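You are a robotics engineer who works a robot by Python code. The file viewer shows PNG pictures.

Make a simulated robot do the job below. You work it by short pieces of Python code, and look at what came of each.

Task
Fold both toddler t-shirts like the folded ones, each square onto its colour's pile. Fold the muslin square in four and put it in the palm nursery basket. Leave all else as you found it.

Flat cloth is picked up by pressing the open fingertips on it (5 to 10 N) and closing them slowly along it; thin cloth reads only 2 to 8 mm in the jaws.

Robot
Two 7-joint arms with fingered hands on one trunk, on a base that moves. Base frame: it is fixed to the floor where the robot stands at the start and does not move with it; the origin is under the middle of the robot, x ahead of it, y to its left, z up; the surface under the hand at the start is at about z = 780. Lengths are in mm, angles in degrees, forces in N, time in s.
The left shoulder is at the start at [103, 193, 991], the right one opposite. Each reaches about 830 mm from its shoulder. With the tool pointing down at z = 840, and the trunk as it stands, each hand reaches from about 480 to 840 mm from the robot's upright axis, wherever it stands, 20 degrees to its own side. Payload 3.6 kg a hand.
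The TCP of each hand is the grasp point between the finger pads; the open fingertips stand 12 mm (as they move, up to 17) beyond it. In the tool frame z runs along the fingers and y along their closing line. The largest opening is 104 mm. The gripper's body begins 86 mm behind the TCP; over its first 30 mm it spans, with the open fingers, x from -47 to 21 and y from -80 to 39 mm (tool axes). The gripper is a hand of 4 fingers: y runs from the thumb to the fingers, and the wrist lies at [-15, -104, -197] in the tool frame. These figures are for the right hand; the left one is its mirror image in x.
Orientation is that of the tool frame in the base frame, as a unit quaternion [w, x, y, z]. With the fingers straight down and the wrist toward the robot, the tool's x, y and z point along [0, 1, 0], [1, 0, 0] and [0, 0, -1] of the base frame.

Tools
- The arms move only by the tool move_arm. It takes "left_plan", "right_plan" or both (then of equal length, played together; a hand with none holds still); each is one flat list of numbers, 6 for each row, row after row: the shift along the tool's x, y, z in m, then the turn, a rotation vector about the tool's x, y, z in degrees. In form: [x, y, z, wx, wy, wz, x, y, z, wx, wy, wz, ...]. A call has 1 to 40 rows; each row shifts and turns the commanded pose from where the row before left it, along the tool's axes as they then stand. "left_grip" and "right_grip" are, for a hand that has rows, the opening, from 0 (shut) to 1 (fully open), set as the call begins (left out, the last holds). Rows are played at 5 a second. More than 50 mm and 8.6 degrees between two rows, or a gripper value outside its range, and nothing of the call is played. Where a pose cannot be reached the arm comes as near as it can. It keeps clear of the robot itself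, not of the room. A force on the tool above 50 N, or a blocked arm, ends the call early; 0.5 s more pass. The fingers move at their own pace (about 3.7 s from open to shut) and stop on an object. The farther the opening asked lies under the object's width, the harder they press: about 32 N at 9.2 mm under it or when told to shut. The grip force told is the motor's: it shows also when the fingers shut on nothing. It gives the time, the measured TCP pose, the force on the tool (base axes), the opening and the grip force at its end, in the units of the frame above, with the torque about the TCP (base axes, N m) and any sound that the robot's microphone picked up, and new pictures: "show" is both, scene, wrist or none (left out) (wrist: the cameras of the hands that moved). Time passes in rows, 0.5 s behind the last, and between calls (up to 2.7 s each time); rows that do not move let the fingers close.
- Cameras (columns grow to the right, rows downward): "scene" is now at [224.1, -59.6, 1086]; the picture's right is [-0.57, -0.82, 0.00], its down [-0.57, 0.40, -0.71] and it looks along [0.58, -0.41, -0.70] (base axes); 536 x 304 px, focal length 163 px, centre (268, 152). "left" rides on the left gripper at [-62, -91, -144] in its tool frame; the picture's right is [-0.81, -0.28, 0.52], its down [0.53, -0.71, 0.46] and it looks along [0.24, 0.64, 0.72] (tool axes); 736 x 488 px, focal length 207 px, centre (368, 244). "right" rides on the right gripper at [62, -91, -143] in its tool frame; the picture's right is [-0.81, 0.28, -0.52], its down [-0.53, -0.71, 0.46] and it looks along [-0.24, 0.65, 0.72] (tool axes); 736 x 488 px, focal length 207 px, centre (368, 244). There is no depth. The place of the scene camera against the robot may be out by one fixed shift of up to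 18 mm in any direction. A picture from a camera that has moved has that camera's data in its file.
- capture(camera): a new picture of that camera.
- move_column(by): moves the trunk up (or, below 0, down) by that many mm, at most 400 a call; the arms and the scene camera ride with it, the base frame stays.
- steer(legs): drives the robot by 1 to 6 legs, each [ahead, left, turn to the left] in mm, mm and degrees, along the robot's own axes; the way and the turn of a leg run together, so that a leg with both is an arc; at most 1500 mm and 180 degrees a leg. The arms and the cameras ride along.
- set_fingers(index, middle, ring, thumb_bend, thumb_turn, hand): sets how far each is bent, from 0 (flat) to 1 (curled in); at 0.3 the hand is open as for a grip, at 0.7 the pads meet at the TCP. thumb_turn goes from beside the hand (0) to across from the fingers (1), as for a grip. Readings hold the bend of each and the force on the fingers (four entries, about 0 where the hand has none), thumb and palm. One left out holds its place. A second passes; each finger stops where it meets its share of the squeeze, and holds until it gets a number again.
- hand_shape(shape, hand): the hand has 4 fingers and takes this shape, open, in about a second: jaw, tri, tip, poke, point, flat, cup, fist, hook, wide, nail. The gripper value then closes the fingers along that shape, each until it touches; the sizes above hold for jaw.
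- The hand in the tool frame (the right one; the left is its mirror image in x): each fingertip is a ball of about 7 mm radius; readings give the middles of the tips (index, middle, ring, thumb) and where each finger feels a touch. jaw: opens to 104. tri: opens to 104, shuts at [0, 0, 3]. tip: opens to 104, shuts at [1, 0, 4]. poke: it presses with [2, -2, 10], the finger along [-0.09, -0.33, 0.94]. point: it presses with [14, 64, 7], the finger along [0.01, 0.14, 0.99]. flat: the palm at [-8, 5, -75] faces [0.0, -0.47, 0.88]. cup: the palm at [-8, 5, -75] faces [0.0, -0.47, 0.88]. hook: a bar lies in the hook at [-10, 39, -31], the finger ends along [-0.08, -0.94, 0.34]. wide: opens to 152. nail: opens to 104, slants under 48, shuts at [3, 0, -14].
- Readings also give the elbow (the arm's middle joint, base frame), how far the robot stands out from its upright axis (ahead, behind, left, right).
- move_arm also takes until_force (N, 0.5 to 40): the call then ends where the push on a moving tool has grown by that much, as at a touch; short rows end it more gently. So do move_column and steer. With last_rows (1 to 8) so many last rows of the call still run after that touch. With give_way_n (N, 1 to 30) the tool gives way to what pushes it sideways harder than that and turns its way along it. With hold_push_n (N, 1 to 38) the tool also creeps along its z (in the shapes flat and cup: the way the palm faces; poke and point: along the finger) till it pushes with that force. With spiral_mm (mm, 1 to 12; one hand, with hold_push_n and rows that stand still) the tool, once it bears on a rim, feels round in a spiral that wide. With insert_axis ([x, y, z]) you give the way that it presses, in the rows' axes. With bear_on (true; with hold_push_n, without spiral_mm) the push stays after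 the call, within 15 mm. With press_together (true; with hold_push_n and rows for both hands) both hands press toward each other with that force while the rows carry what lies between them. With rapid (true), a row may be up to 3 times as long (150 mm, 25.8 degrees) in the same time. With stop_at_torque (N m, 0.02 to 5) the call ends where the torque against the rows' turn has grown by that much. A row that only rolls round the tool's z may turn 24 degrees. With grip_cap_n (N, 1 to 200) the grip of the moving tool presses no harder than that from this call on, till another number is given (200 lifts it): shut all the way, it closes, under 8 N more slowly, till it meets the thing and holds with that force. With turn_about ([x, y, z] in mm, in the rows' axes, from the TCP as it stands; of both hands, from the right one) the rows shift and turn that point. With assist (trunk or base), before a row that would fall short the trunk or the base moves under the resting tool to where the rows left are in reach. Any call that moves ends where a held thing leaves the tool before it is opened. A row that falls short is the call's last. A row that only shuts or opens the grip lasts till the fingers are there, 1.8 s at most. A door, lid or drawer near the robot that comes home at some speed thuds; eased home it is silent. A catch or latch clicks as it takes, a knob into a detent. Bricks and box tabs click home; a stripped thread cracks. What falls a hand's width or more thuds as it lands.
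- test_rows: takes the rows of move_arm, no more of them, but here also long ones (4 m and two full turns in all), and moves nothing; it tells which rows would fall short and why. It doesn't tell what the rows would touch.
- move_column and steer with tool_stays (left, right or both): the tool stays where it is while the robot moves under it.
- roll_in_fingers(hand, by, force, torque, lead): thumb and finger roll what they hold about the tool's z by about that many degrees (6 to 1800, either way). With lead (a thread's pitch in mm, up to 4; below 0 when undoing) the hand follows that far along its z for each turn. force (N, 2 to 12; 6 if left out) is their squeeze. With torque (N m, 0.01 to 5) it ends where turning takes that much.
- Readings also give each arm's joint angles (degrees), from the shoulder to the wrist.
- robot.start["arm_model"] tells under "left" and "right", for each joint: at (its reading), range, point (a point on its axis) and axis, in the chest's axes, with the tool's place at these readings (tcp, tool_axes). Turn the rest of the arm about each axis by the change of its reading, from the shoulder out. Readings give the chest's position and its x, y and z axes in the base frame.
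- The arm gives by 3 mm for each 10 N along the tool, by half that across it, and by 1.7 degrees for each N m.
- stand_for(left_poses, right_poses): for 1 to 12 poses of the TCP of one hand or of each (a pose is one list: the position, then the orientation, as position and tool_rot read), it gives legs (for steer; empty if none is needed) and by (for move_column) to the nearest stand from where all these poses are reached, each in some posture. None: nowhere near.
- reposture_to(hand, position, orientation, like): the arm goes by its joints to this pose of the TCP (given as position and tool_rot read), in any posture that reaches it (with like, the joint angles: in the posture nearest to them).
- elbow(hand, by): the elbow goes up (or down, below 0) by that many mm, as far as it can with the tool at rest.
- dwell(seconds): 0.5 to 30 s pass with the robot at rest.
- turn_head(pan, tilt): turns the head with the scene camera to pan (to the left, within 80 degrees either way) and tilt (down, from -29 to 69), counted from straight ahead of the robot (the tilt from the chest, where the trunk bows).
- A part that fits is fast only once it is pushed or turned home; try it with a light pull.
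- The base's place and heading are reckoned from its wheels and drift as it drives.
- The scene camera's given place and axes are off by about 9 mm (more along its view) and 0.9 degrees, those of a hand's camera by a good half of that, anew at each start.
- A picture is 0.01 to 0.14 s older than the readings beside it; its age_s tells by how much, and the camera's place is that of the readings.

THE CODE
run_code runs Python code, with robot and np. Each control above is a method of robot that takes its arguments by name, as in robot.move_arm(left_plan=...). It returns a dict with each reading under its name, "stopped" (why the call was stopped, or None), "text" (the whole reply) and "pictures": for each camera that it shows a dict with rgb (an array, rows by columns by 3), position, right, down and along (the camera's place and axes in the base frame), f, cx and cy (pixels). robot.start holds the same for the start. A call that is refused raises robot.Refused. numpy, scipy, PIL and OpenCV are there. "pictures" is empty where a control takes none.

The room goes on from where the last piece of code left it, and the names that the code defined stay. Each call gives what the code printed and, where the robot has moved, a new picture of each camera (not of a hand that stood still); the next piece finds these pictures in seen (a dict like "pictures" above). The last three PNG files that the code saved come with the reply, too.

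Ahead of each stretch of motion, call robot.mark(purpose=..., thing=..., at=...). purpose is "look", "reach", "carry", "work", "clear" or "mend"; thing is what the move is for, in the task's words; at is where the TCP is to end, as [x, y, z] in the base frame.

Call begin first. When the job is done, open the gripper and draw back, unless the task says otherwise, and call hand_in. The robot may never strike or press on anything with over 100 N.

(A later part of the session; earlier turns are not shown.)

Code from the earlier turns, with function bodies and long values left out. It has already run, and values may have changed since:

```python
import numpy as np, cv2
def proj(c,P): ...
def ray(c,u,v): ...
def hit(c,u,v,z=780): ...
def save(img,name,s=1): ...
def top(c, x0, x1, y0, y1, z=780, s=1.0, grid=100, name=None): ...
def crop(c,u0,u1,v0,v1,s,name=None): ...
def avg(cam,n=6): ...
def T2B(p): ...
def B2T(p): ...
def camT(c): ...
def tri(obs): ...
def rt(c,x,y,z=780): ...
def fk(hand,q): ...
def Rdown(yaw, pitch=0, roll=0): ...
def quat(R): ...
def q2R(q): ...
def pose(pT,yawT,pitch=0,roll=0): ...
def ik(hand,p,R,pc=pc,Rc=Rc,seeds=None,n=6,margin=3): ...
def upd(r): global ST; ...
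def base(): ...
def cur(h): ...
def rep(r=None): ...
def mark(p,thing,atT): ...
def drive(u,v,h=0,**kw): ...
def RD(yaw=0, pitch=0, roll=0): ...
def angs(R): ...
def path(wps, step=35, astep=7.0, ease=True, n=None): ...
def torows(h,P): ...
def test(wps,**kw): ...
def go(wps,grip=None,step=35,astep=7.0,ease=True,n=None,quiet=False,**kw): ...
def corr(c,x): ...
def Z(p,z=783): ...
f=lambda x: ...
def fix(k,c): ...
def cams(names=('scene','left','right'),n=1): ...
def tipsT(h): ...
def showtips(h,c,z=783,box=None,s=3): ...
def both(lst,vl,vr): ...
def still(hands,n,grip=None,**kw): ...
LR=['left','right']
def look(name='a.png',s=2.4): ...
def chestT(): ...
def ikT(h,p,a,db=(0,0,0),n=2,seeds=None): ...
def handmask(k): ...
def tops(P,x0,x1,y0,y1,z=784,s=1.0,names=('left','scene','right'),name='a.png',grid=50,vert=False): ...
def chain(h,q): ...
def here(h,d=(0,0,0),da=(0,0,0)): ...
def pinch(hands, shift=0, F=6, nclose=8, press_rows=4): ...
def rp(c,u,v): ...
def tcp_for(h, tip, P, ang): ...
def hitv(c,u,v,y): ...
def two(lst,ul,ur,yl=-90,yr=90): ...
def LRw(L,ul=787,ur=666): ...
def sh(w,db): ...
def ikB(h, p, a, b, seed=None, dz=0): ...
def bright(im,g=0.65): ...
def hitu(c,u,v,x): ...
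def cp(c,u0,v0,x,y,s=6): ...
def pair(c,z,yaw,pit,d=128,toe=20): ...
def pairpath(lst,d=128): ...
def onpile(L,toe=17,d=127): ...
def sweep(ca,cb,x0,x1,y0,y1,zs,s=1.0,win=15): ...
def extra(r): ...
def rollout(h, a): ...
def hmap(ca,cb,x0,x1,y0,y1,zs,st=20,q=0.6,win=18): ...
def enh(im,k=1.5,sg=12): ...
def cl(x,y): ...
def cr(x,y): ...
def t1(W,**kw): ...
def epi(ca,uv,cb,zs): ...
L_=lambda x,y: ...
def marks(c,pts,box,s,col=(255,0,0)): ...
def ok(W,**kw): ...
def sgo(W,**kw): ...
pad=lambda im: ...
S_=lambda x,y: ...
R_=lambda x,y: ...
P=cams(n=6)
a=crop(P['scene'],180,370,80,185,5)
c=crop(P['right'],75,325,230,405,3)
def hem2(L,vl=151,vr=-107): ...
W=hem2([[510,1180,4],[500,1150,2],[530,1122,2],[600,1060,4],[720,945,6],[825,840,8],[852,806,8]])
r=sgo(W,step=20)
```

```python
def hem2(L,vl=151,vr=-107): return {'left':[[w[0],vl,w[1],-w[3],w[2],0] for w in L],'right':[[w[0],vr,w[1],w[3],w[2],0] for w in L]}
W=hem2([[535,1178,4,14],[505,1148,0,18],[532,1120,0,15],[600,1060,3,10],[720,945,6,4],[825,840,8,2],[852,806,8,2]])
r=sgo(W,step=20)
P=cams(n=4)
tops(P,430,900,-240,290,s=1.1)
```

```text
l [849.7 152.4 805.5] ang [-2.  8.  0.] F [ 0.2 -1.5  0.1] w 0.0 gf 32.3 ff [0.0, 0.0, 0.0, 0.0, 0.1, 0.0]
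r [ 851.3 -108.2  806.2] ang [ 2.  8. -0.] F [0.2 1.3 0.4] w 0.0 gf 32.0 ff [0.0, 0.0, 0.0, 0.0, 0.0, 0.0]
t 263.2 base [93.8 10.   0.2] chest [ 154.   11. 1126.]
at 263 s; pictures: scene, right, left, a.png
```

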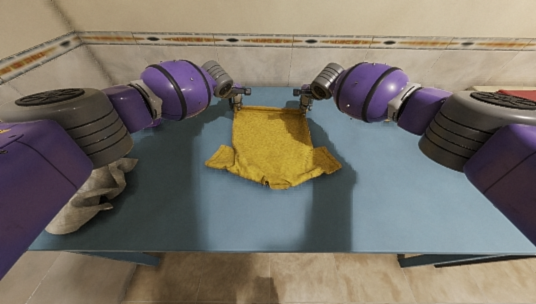

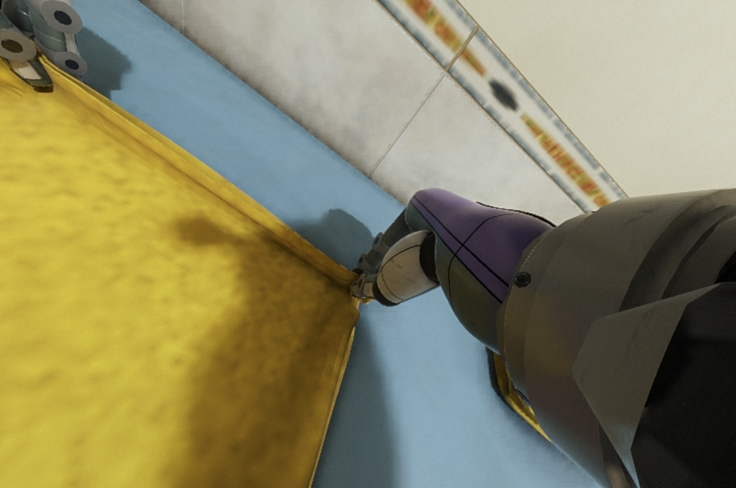

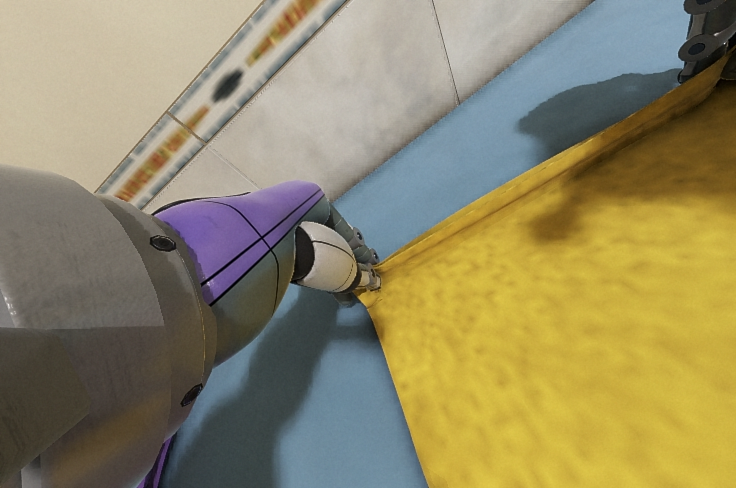

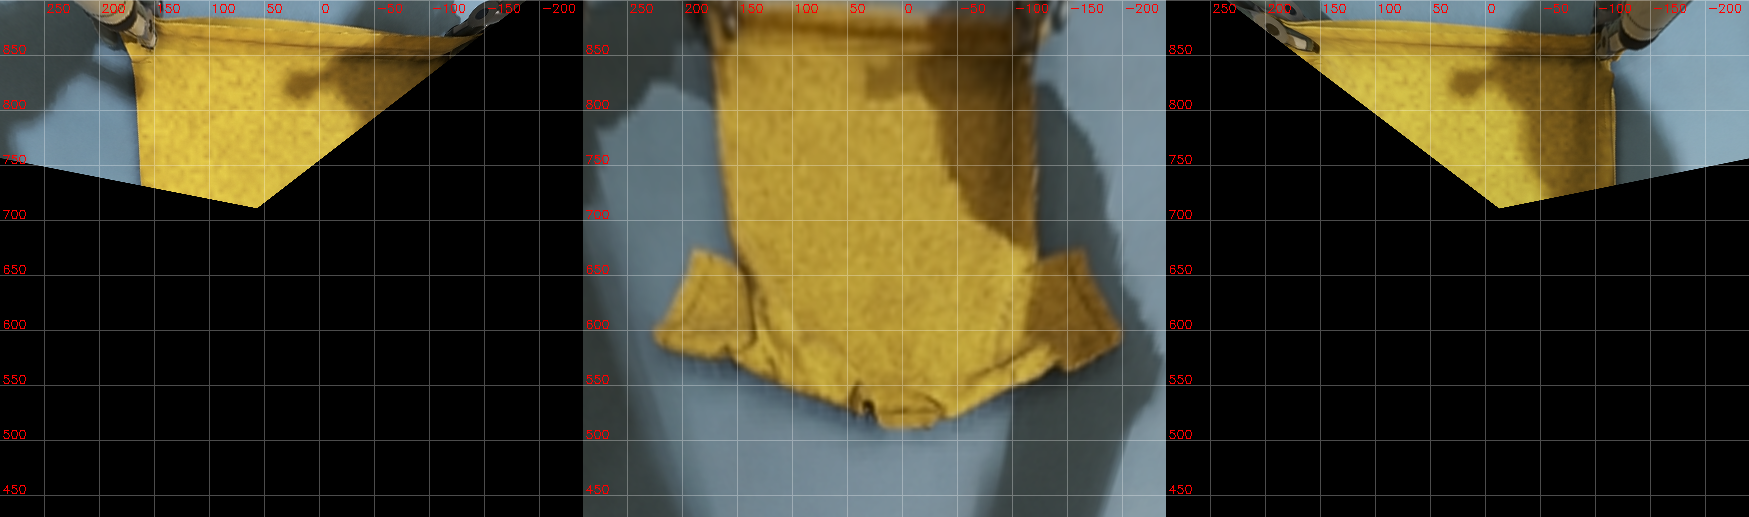

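```python
mark('clear','yellow t-shirt',[620,-165,930])
r=go(hem2([[854,808,8,2]]),n=5,ease=False,grip=0.3,quiet=True)
W={'left':[[858,152,840,-2,10,0],[760,180,920,0,5,0],[610,195,930,0,0,0]],'right':[[858,-108,840,2,10,0],[760,-145,920,0,5,0],[610,-165,930,0,0,0]]}
r=sgo(W,step=30)
P=cams(n=8)
tops(P,470,900,-240,270,s=1.25,z=786)
a=crop(P['left'],380,736,130,470,2.4);b=crop(P['right'],0,356,130,470,2.4)
save(np.hstack([enh(x,1.3,20) for x in(a,b)]),'b.png')
```

```text
l [609.6 195.2 930.2] ang [-0. -0.  0.] F [ 0.2 -0.3  0. ] w 32.9 gf 0.1 ff [0.0, 0.0, 0.1, 0.0, 0.1, 0.0]
r [ 609.5 -164.4  929.1] ang [-0.  0.  0.] F [ 0.3  0.2 -0.1] w 31.5 gf 0.1 ff [0.0, 0.0, 0.0, 0.0, 0.0, 0.0]
t 267.8 base [93.8 10.   0.2] chest [ 154.   11. 1126.]
at 268 s; pictures: scene, right, left, a.png, b.png
```

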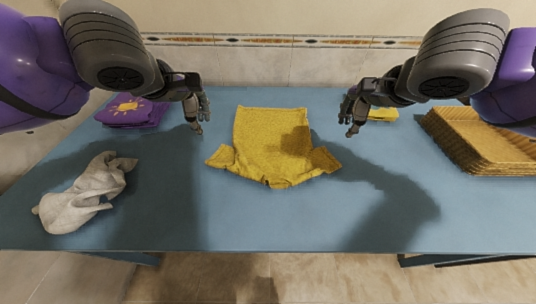

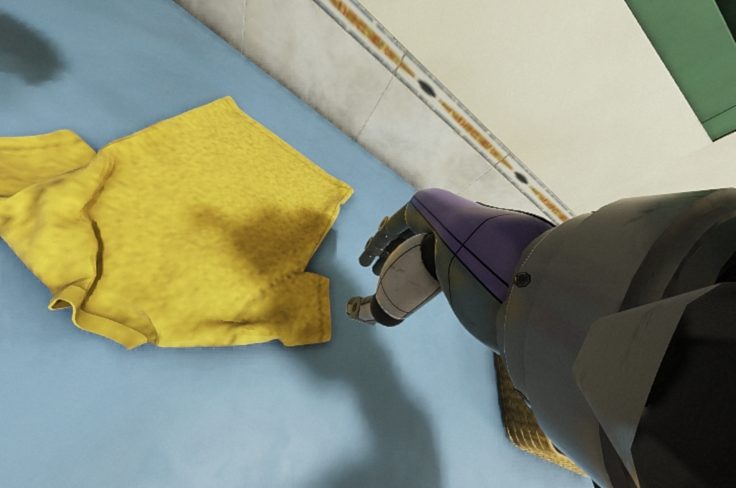

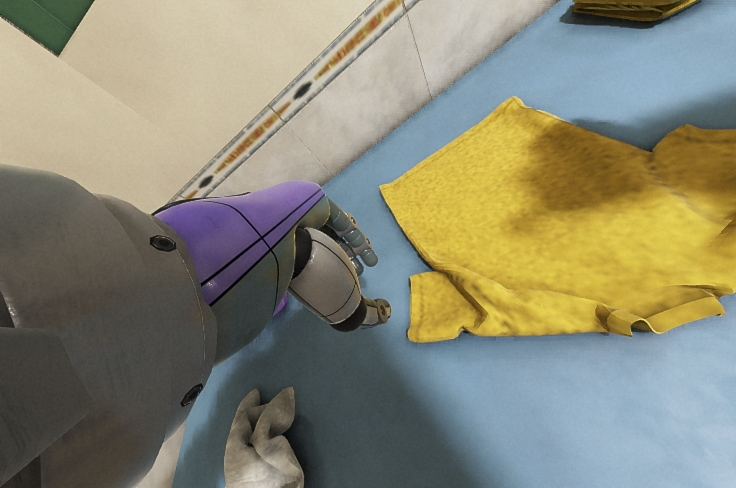

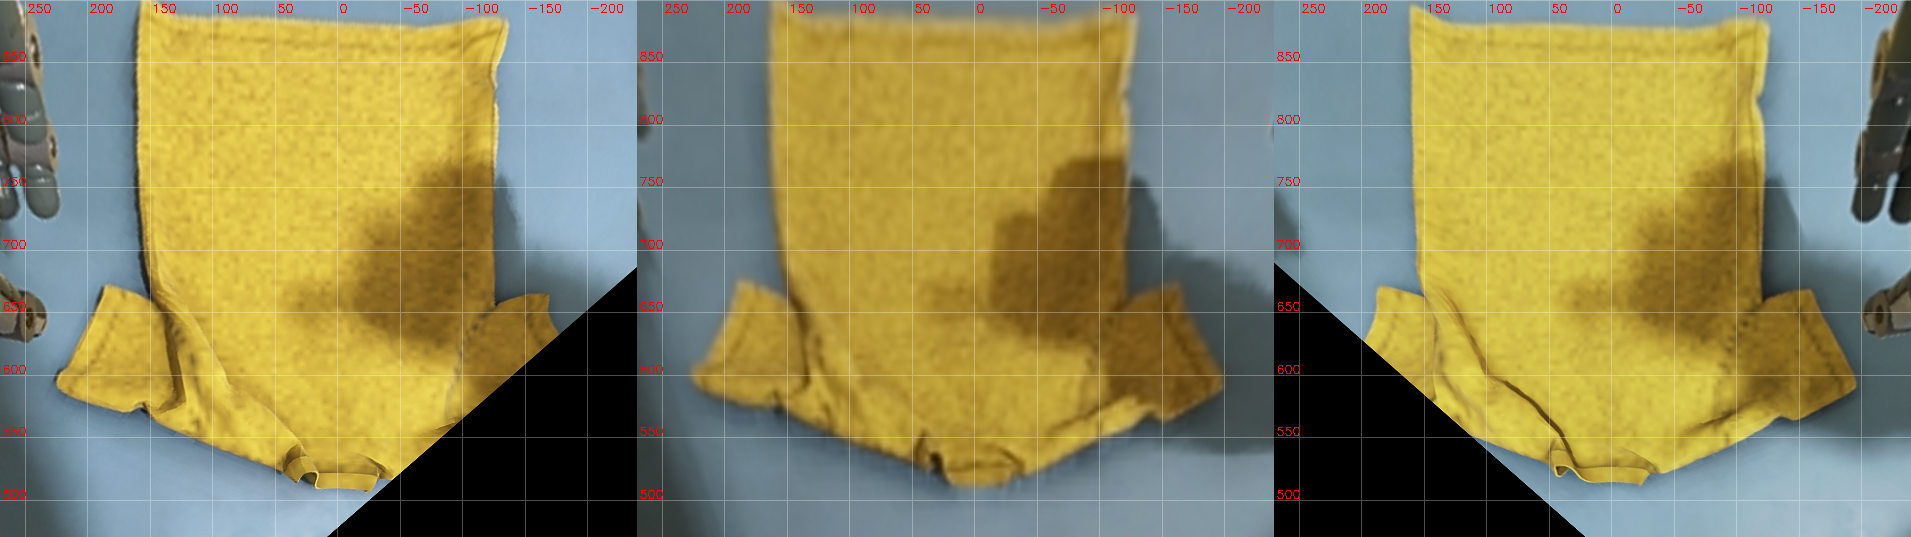

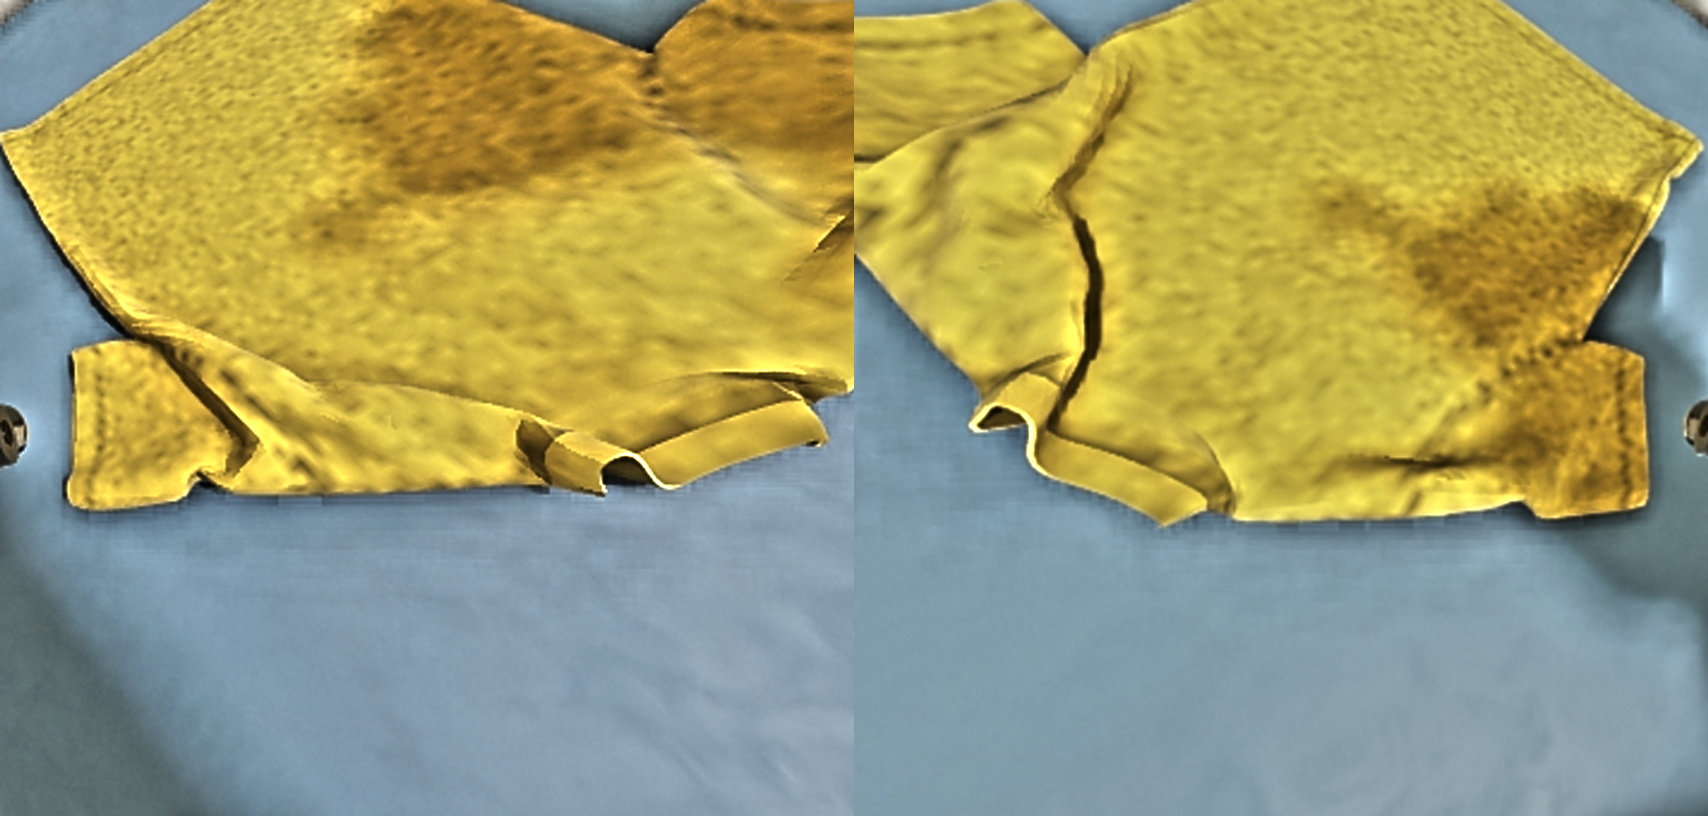

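```python
mark('work','yellow t-shirt',[598,-164,794])
r=sgo({'left':[[612,184,830,0,0,0],[612,183,796,0,0,0]],'right':[[606,-152,830,0,0,0],[605,-150,796,0,0,0]]},step=28,quiet=True)
r=still(LR,3,hold_push_n=3)
r=go({'left':[here('left',(-12,27,0),(-3,0,0))],'right':[here('right',(-7,-13,0),(2,0,0))]},n=8,ease=False,hold_push_n=3)
c=cams(('scene',),n=6)['scene']
top(c,470,900,-240,270,z=786,s=1.5,grid=50,name='c.png');
```

```text
l [612.5 183.5 793.1] ang [-0. -0.  0.] F [ 0.6 -0.7  2.7] w 33.1 gf 0.0 ff [0.0, 0.0, 0.0, 0.1, 0.0, 0.1]
r [ 604.9 -150.2  793.7] ang [ 0. -0.  0.] F [ 0.1 -0.1  3. ] w 31.5 gf 0.1 ff [0.0, 0.0, 0.0, 0.0, 0.0, 0.1]
t 270.8 base [93.8 10.   0.2] chest [ 154.   11. 1126.]
l [600.4 209.  793.4] ang [-3.  0.  0.] F [ 0.9 -1.7  4.6] w 28.1 gf 0.1 ff [0.0, 0.0, 0.1, 0.0, 0.0, 0.0]
r [ 596.9 -163.   793.7] ang [ 2. -0. -0.] F [1.2 0.2 2.1] w 32.5 gf 0.1 ff [0.1, 0.0, 0.1, 0.0, 0.0, 0.0]
t 273.0 base [93.8  9.9  0.2] chest [ 154.   11. 1125.]
at 273 s; pictures: scene, right, left, c.png
```

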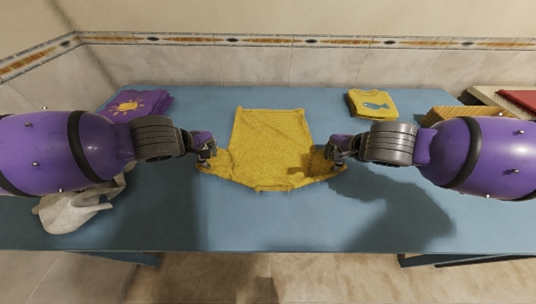

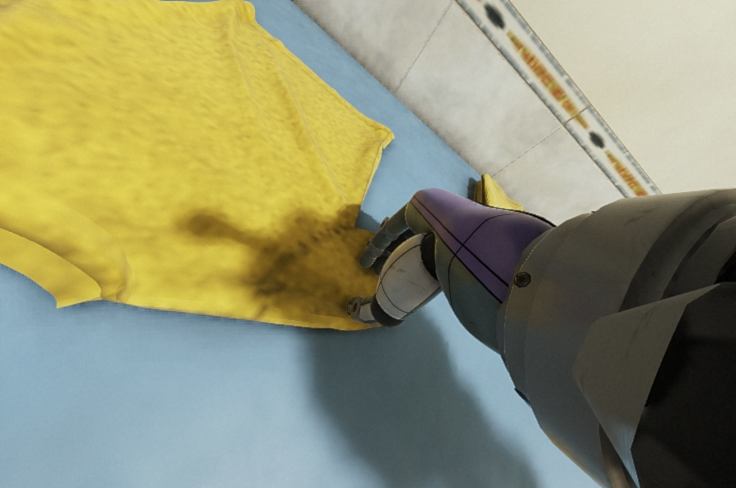

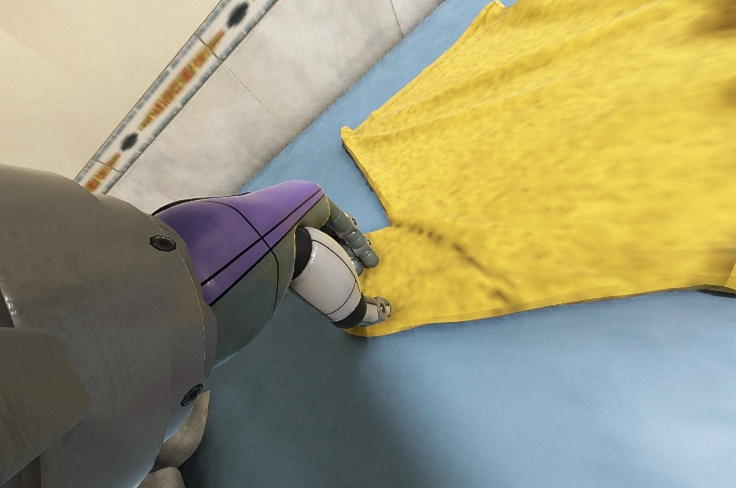

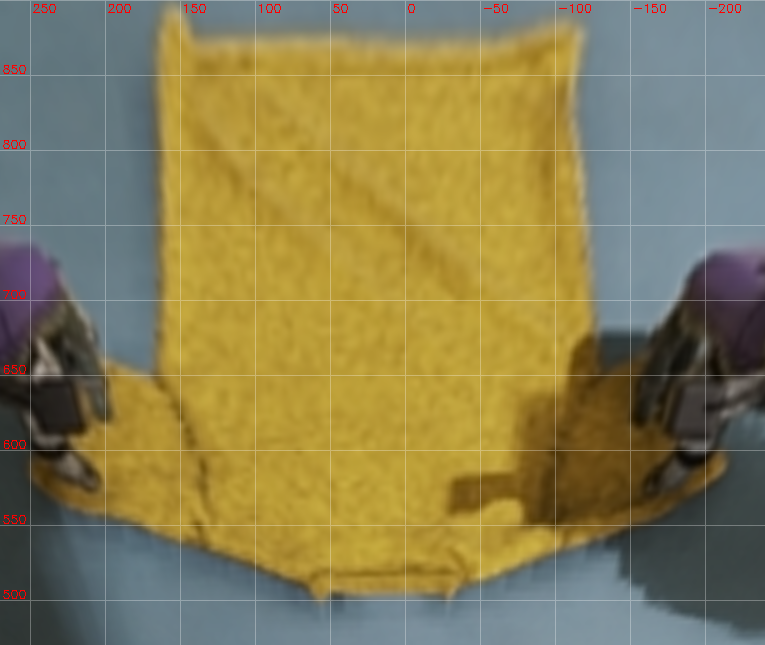

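```python
mark('reach','yellow t-shirt',[602,221,795])
db=np.array([146,10,0])
W={'left':[here('left',(0,0,40)),[660,230,890,-45,0,0]]+sh([[848,147,880,-90,0,0]],db),
   'right':[here('right',(0,0,40)),[540,0,890,35,0,0]]+sh([[602,221,880,61,0,0]],db)}
r=sgo(W,step=38,astep=8,grip=0.25,quiet=True)
b=base();r=drive(b[0]+143,b[1]+10,0)
P=cams(n=5)
tops(P,470,920,-100,280,s=1.4,z=786)
```

```text
STOPPED stopped in row 3 (left hand): the held thing left the tool; the commanded pose is now the measured one
l [750.6 222.8 851.5] ang [-8.  0.  0.] F [ 0.5 -0.4 -0.1] w 25.3 gf 0.1 ff [0.0, 0.0, 0.0, 0.0, 0.1, 0.0]
r [ 734.6 -138.4  852.1] ang [ 6. -0.  0.] F [ 0.2 -0.3  0.3] w 27.0 gf 0.1 ff [0.0, 0.0, 0.0, 0.0, 0.1, 0.0]
t 275.8 base [2.36e+02 2.17e+01 2.00e-01] chest [ 297.   21. 1125.]
at 276 s; pictures: scene, right, left, a.png
```

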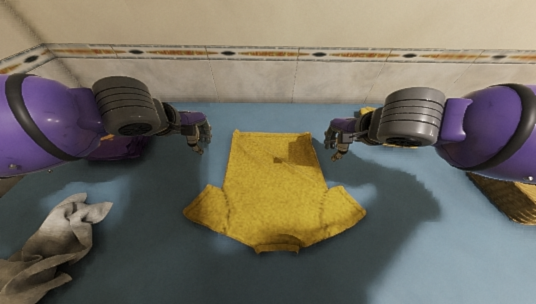

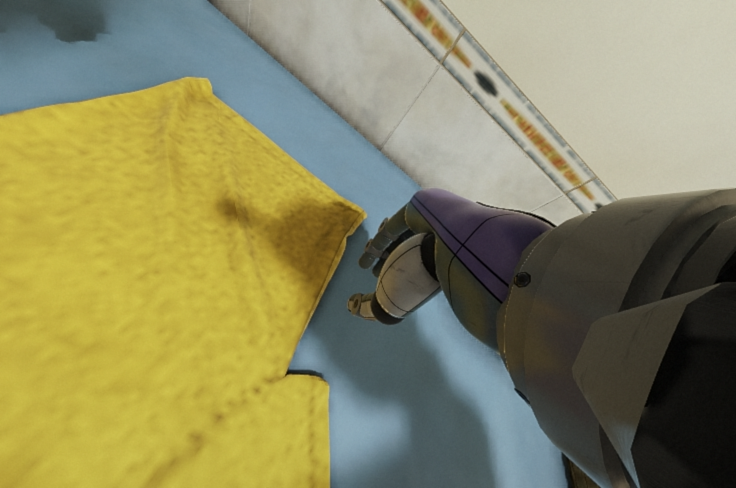

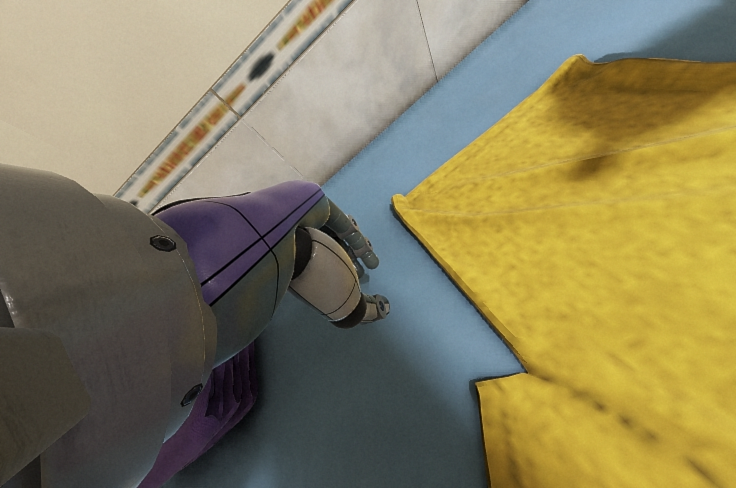

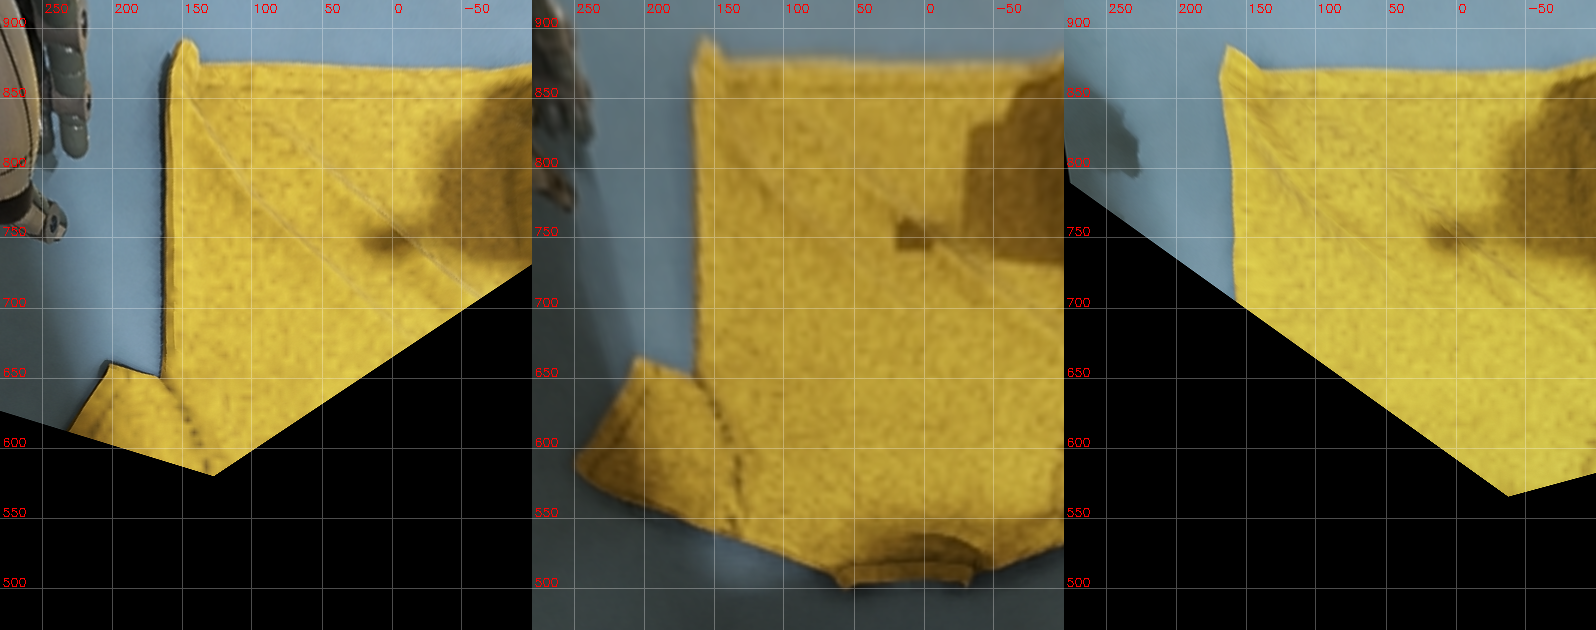

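```python
W={'left':[[810,190,880,-55,0,0],[847,144,840,-90,0,0],[847,143,810,-90,0,0]],
   'right':[[640,20,885,35,0,0],[600,205,850,61,0,0],[601,220,810,61,0,0]]}
r=sgo(W,step=36,astep=8,grip=0.25)
P3=cams(('left','right'),n=3)
save(np.hstack([showtips('left',P3['left']),showtips('right',P3['right'])]),'a.png')
print(tipsT('left').round().tolist(),tipsT('right').round().tolist())
```

```text
l [847.2 142.4 810.3] ang [-90.   0.   0.] F [ 0.3 -0.3  0.1] w 25.3 gf 0.1 ff [0.1, 0.1, 0.0, 0.0, 0.0, 0.1]
r [601.3 220.  810.1] ang [61.  0.  0.] F [-0.2 -0.   0.1] w 27.0 gf 0.1 ff [0.1, 0.0, 0.1, 0.1, 0.1, 0.0]
t 279.2 base [2.365e+02 2.170e+01 2.000e-01] chest [ 297.   21. 1126.]
[[842.0, 122.0, 806.0], [858.0, 123.0, 806.0], [875.0, 121.0, 811.0], [848.0, 163.0, 807.0]] [[607.0, 241.0, 806.0], [621.0, 232.0, 806.0], [636.0, 226.0, 810.0], [591.0, 202.0, 807.0]]
at 279 s; pictures: scene, right, left, a.png
```

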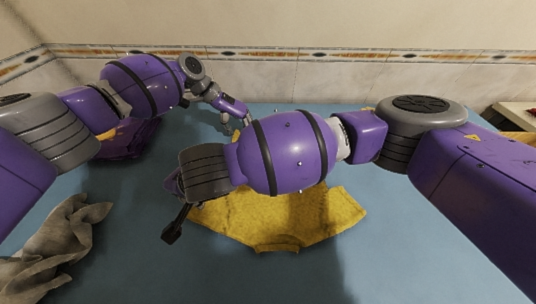

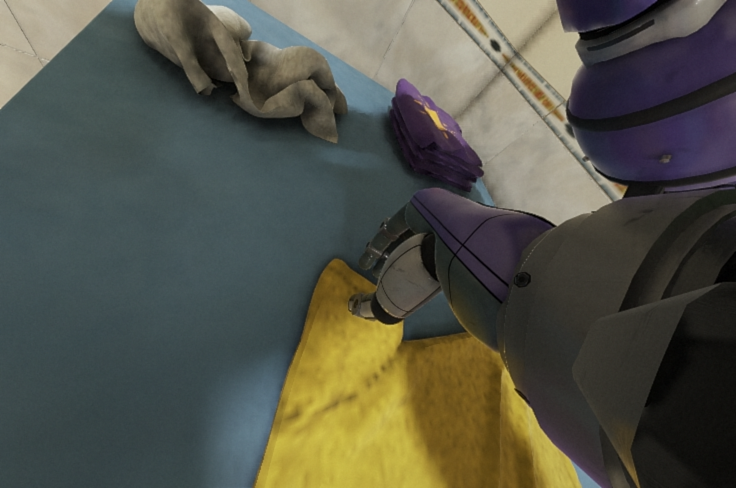

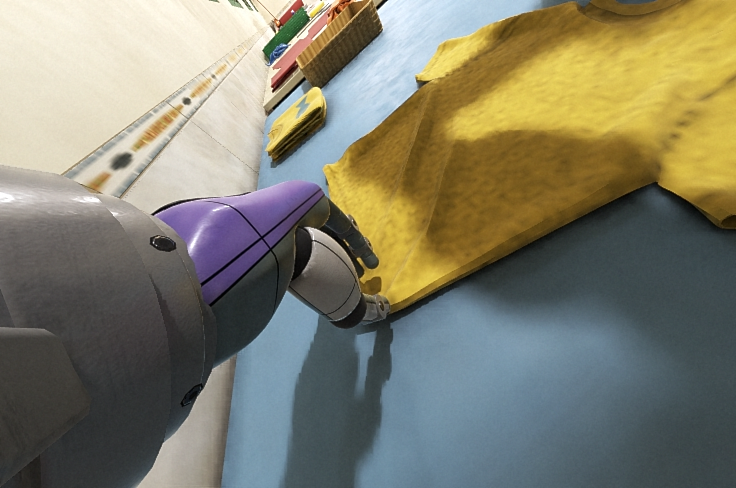

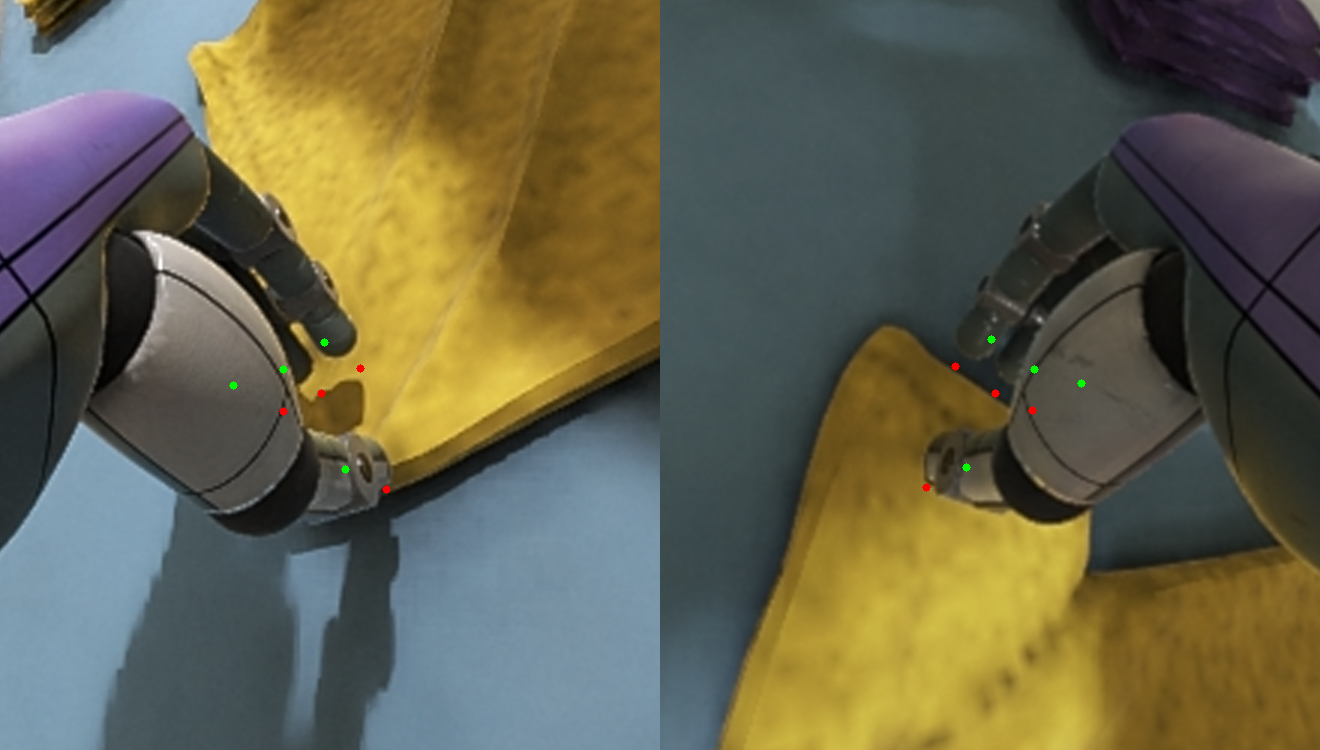

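```python
r=go({'left':[[847,144,795,-90,0,0]],'right':[[600,217.5,795,61,0,0]]},n=3,ease=False,quiet=True)
mark('work','yellow t-shirt',[598,-3,812])
r=pinch(LR,shift={'left':11,'right':-11},nclose=5,press_rows=3)
r=go({'left':[[847,128,815,-90,0,0]],'right':[[595,192,845,64,0,0]]},step=16)
```

```text
pressed [([846.9, 144.1, 792.6], 5.4), ([600.0, 218.0, 793.8], 7.1)]
l [847.5 133.6 793.6] ang [-90.   0.  -0.] F [-0.   0.4  5.3] w 0.0 gf 32.5 ff [0.0, 0.0, 0.0, 0.1, 0.1, 0.0]
r [595.  208.1 793.8] ang [61. -0. -0.] F [ 0.3 -1.1  6.2] w 0.0 gf 32.3 ff [0.1, 0.1, 0.0, 0.0, 0.0, 0.1]
t 283.2 base [2.365e+02 2.170e+01 2.000e-01] chest [ 297.   21. 1126.]
l [846.8 128.  811.4] ang [-90.   0.  -0.] F [-0.1 -0.4 -0.3] w 0.0 gf 32.0 ff [0.0, 0.0, 0.0, 0.1, 0.1, 0.0]
r [594.9 191.6 842.4] ang [64. -0. -0.] F [ 0.3 -0.  -0.1] w 0.0 gf 32.1 ff [0.0, 0.0, 0.1, 0.0, 0.1, 0.0]
t 285.1 base [2.365e+02 2.170e+01 2.000e-01] chest [ 297.   21. 1126.]
at 285 s; pictures: scene, right, left
```

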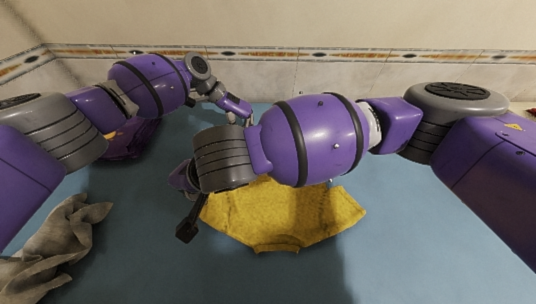

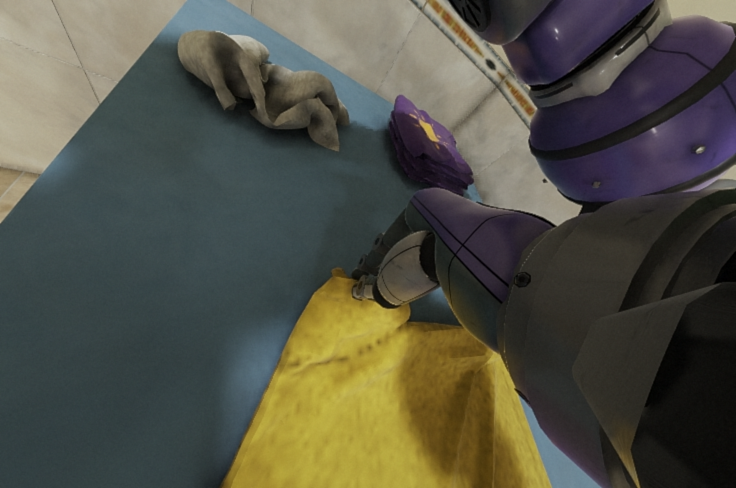

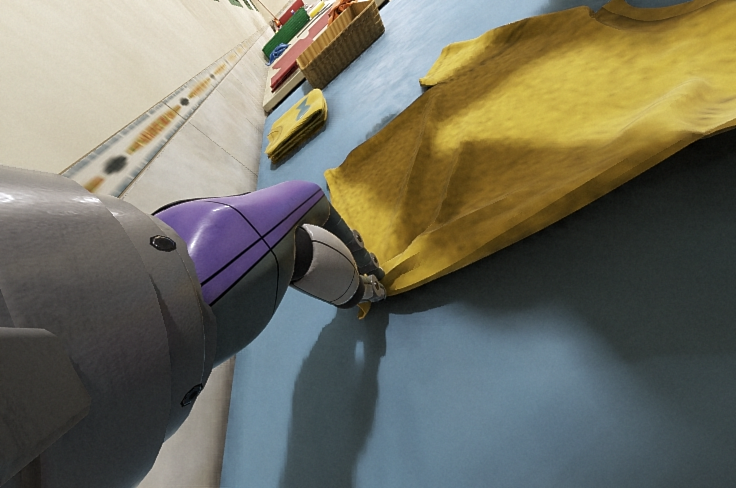

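```python
W={'left':[[847,117,830,-90,-5,0],[847,100,836,-90,-12,0],[847,85,828,-90,-20,0],[847,74,808,-90,-25,0]],
   'right':[[594,150,885,75,3,0],[595,95,900,90,8,0],[596,35,868,103,14,0],[598,-3,812,112,18,0]]}
r=sgo(W,step=17,astep=4.5)
P=cams(n=4)
tops(P,470,920,-220,200,s=1.3,z=788)
```

```text
l [846.4  74.3 807.8] ang [-90. -25.   0.] F [ 0.4 -0.3  0.2] w 0.0 gf 32.4 ff [0.0, 0.0, 0.0, 0.1, 0.0, 0.0]
r [598.1  -2.4 811.4] ang [112.  18.   0.] F [ 0.5 -0.3  0.1] w 0.0 gf 31.7 ff [0.1, 0.1, 0.1, 0.0, 0.0, 0.0]
t 289.2 base [2.365e+02 2.170e+01 2.000e-01] chest [ 297.   21. 1125.]
at 289 s; pictures: scene, right, left, a.png
```

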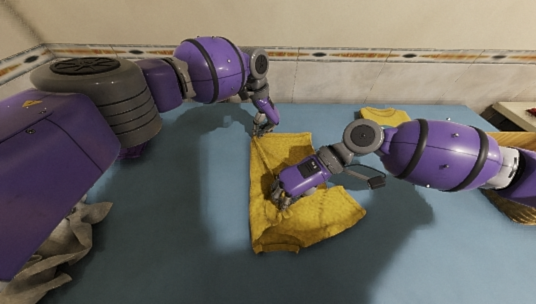

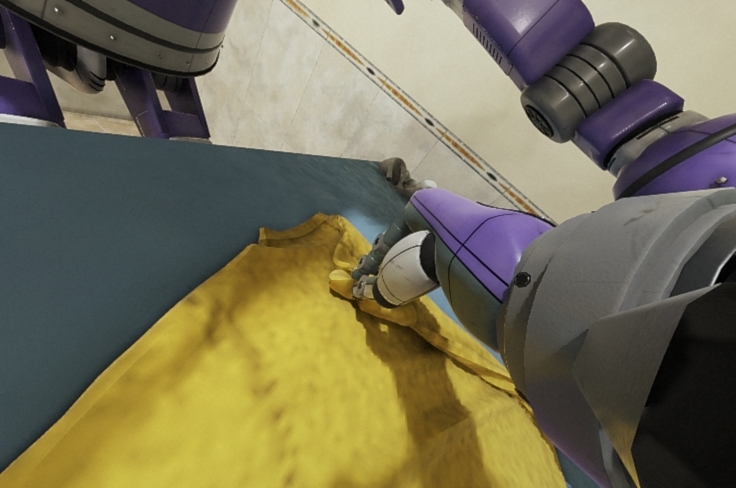

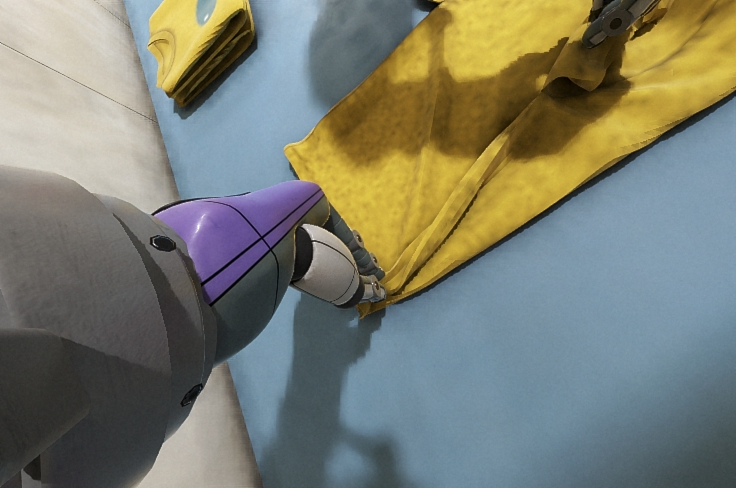

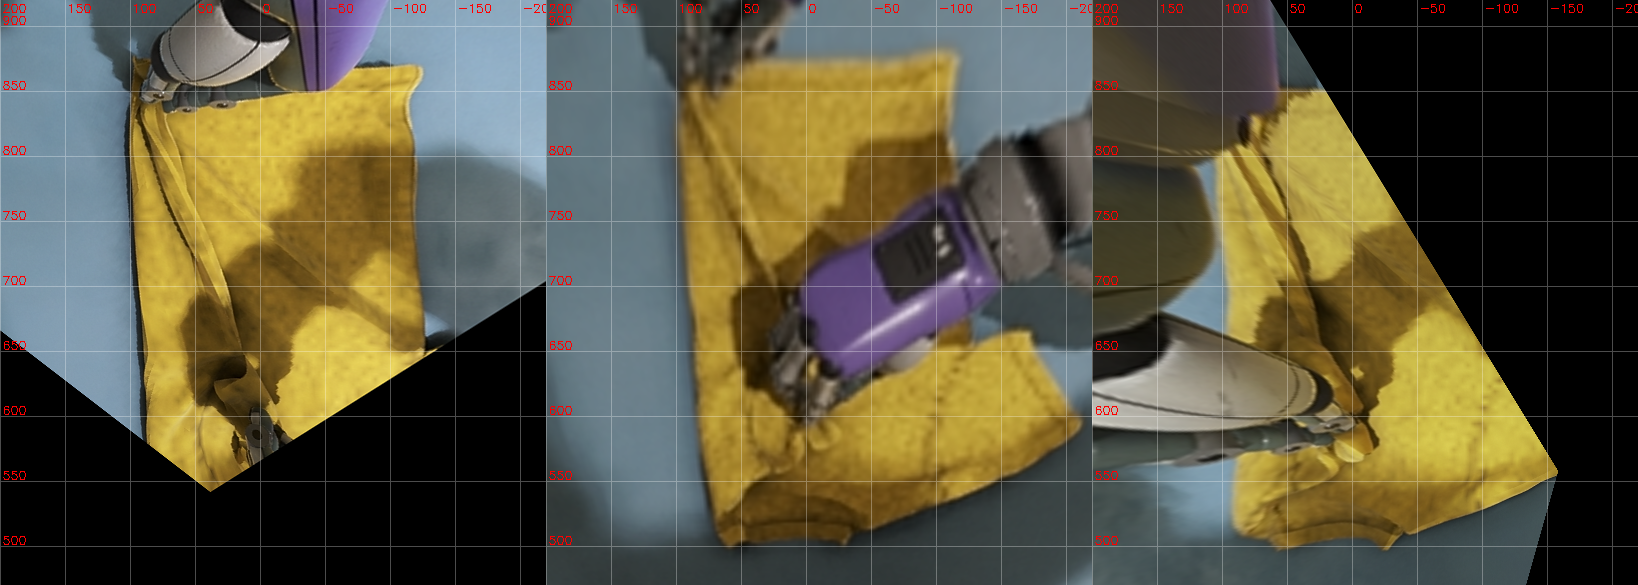

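```python
r=go({'left':[[847,75,807,-90,-25,0]],'right':[[594,11,811,112,18,0]]},n=3,ease=False,quiet=True)
mark('clear','yellow t-shirt',[585,-45,860])
r=go({'left':[[847,66,809,-90,-18,0]],'right':[[597,3,811,112,8,0]]},n=5,ease=False,grip=0.25,quiet=True)
W={'left':[[847,48,806,-90,-5,0],[847,28,805,-90,0,0],[847,22,840,-90,0,0],[830,60,900,-90,0,0]],
   'right':[[606,-20,806,112,0,0],[620,-58,806,112,-3,0],[620,-62,840,110,0,0],[620,-70,900,100,0,0]]}
r=sgo(W,step=16)
P=cams(n=4)
tops(P,470,920,-220,200,s=1.3,z=788)
```

```text
l [829.7  61.  901.1] ang [-90.   0.   0.] F [ 0.7 -0.3  0.1] w 27.9 gf 0.0 ff [0.1, 0.0, 0.0, 0.1, 0.0, 0.0]
r [619.8 -69.6 900.2] ang [100.  -0.  -0.] F [ 0.2 -0.2  0.1] w 26.8 gf 0.0 ff [0.1, 0.0, 0.0, 0.0, 0.0, 0.0]
t 295.2 base [2.365e+02 2.170e+01 2.000e-01] chest [ 297.   21. 1125.]
at 295 s; pictures: scene, right, left, a.png
```

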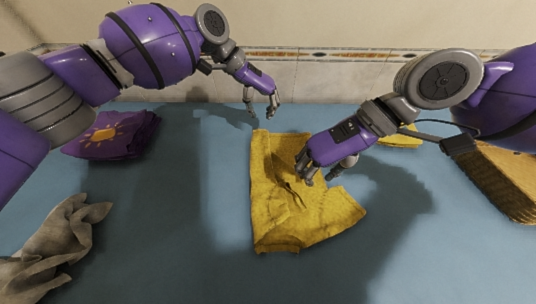

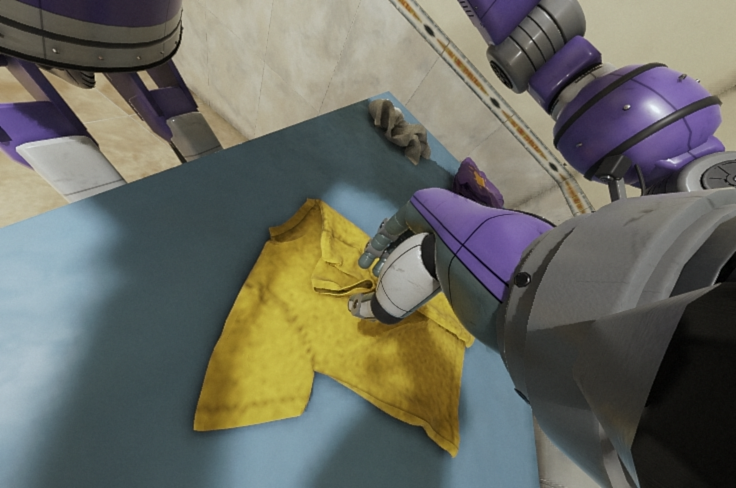

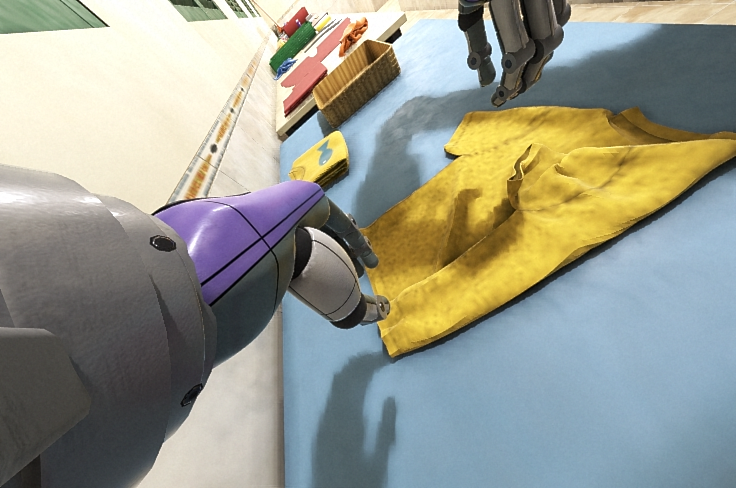

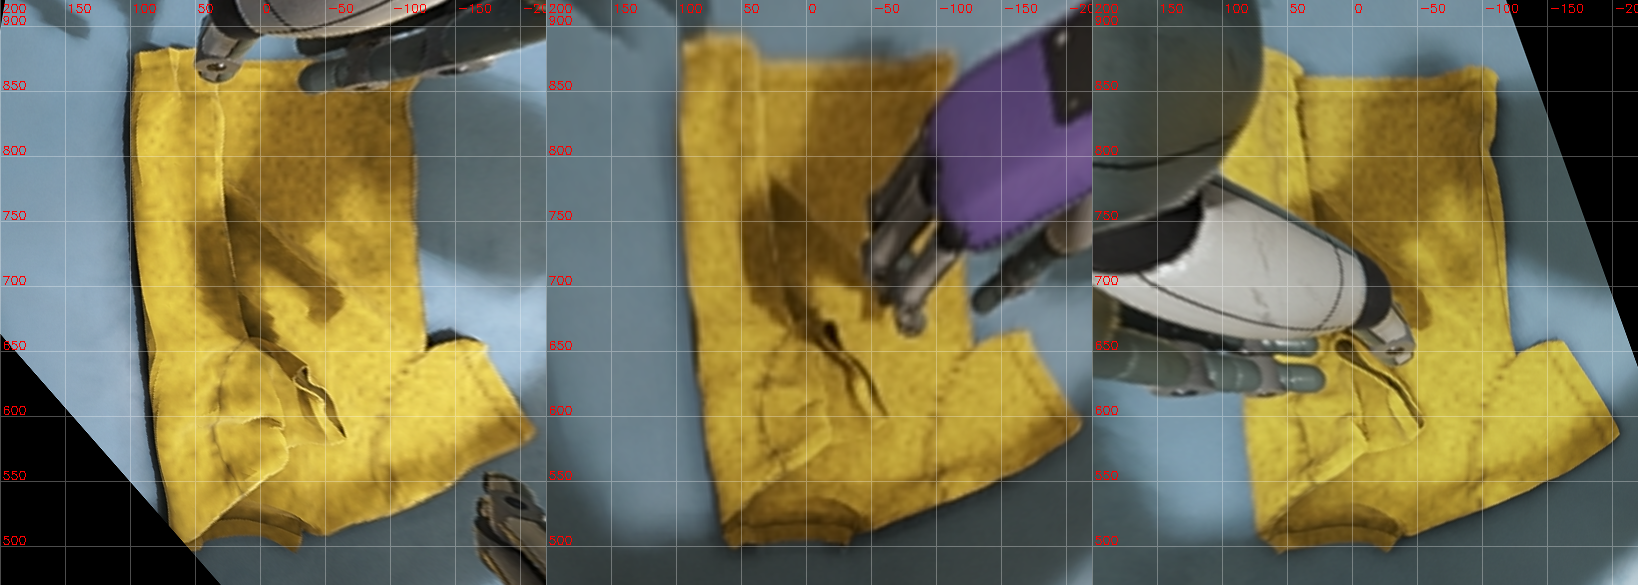

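```python
mark('mend','yellow t-shirt',[556,86,801])
W={'left':[[700,85,900,-88,-6,0],[570,62,850,-85,-12,0],[556,58,806,-85,-12,0]],'right':[[600,-110,885,90,0,0],[580,-105,835,85,0,0],[577,-103,797,85,0,0]]}
r=sgo(W,step=30,quiet=True)
r=go({'left':[here('left',(0,0,-4))],'right':[here('right',(0,0,-3))]},n=2,ease=False,quiet=True)
r=still(LR,4,hold_push_n=2)
r=go({'left':[here('left',(-2,28,0))],'right':[here('right')]},n=8,ease=False,hold_push_n=2)
P=cams(n=4)
tops(P,470,920,-220,200,s=1.3,z=788)
```

```text
l [555.4  58.4 799.9] ang [-85. -12.  -0.] F [ 0.6 -0.7  1.4] w 26.0 gf 0.0 ff [0.0, 0.1, 0.1, 0.1, 0.0, 0.0]
r [ 576.7 -103.   793.8] ang [85.  0.  0.] F [ 0.6 -0.2  2.1] w 26.2 gf 0.2 ff [0.1, 0.0, 0.1, 0.0, 0.1, 0.0]
t 300.3 base [2.365e+02 2.170e+01 2.000e-01] chest [ 297.   21. 1126.]
l [553.2  85.7 799.7] ang [-85. -12.  -0.] F [ 0.4 -0.8  0.4] w 27.6 gf 0.1 ff [0.0, 0.0, 0.0, 0.0, 0.1, 0.0]
r [ 576.5 -103.2  793.6] ang [85.  0.  0.] F [0.2 0.  1.9] w 27.7 gf 0.1 ff [0.0, 0.0, 0.0, 0.0, 0.0, 0.0]
t 302.4 base [2.365e+02 2.170e+01 2.000e-01] chest [ 297.   21. 1126.]
at 302 s; pictures: scene, right, left, a.png
```

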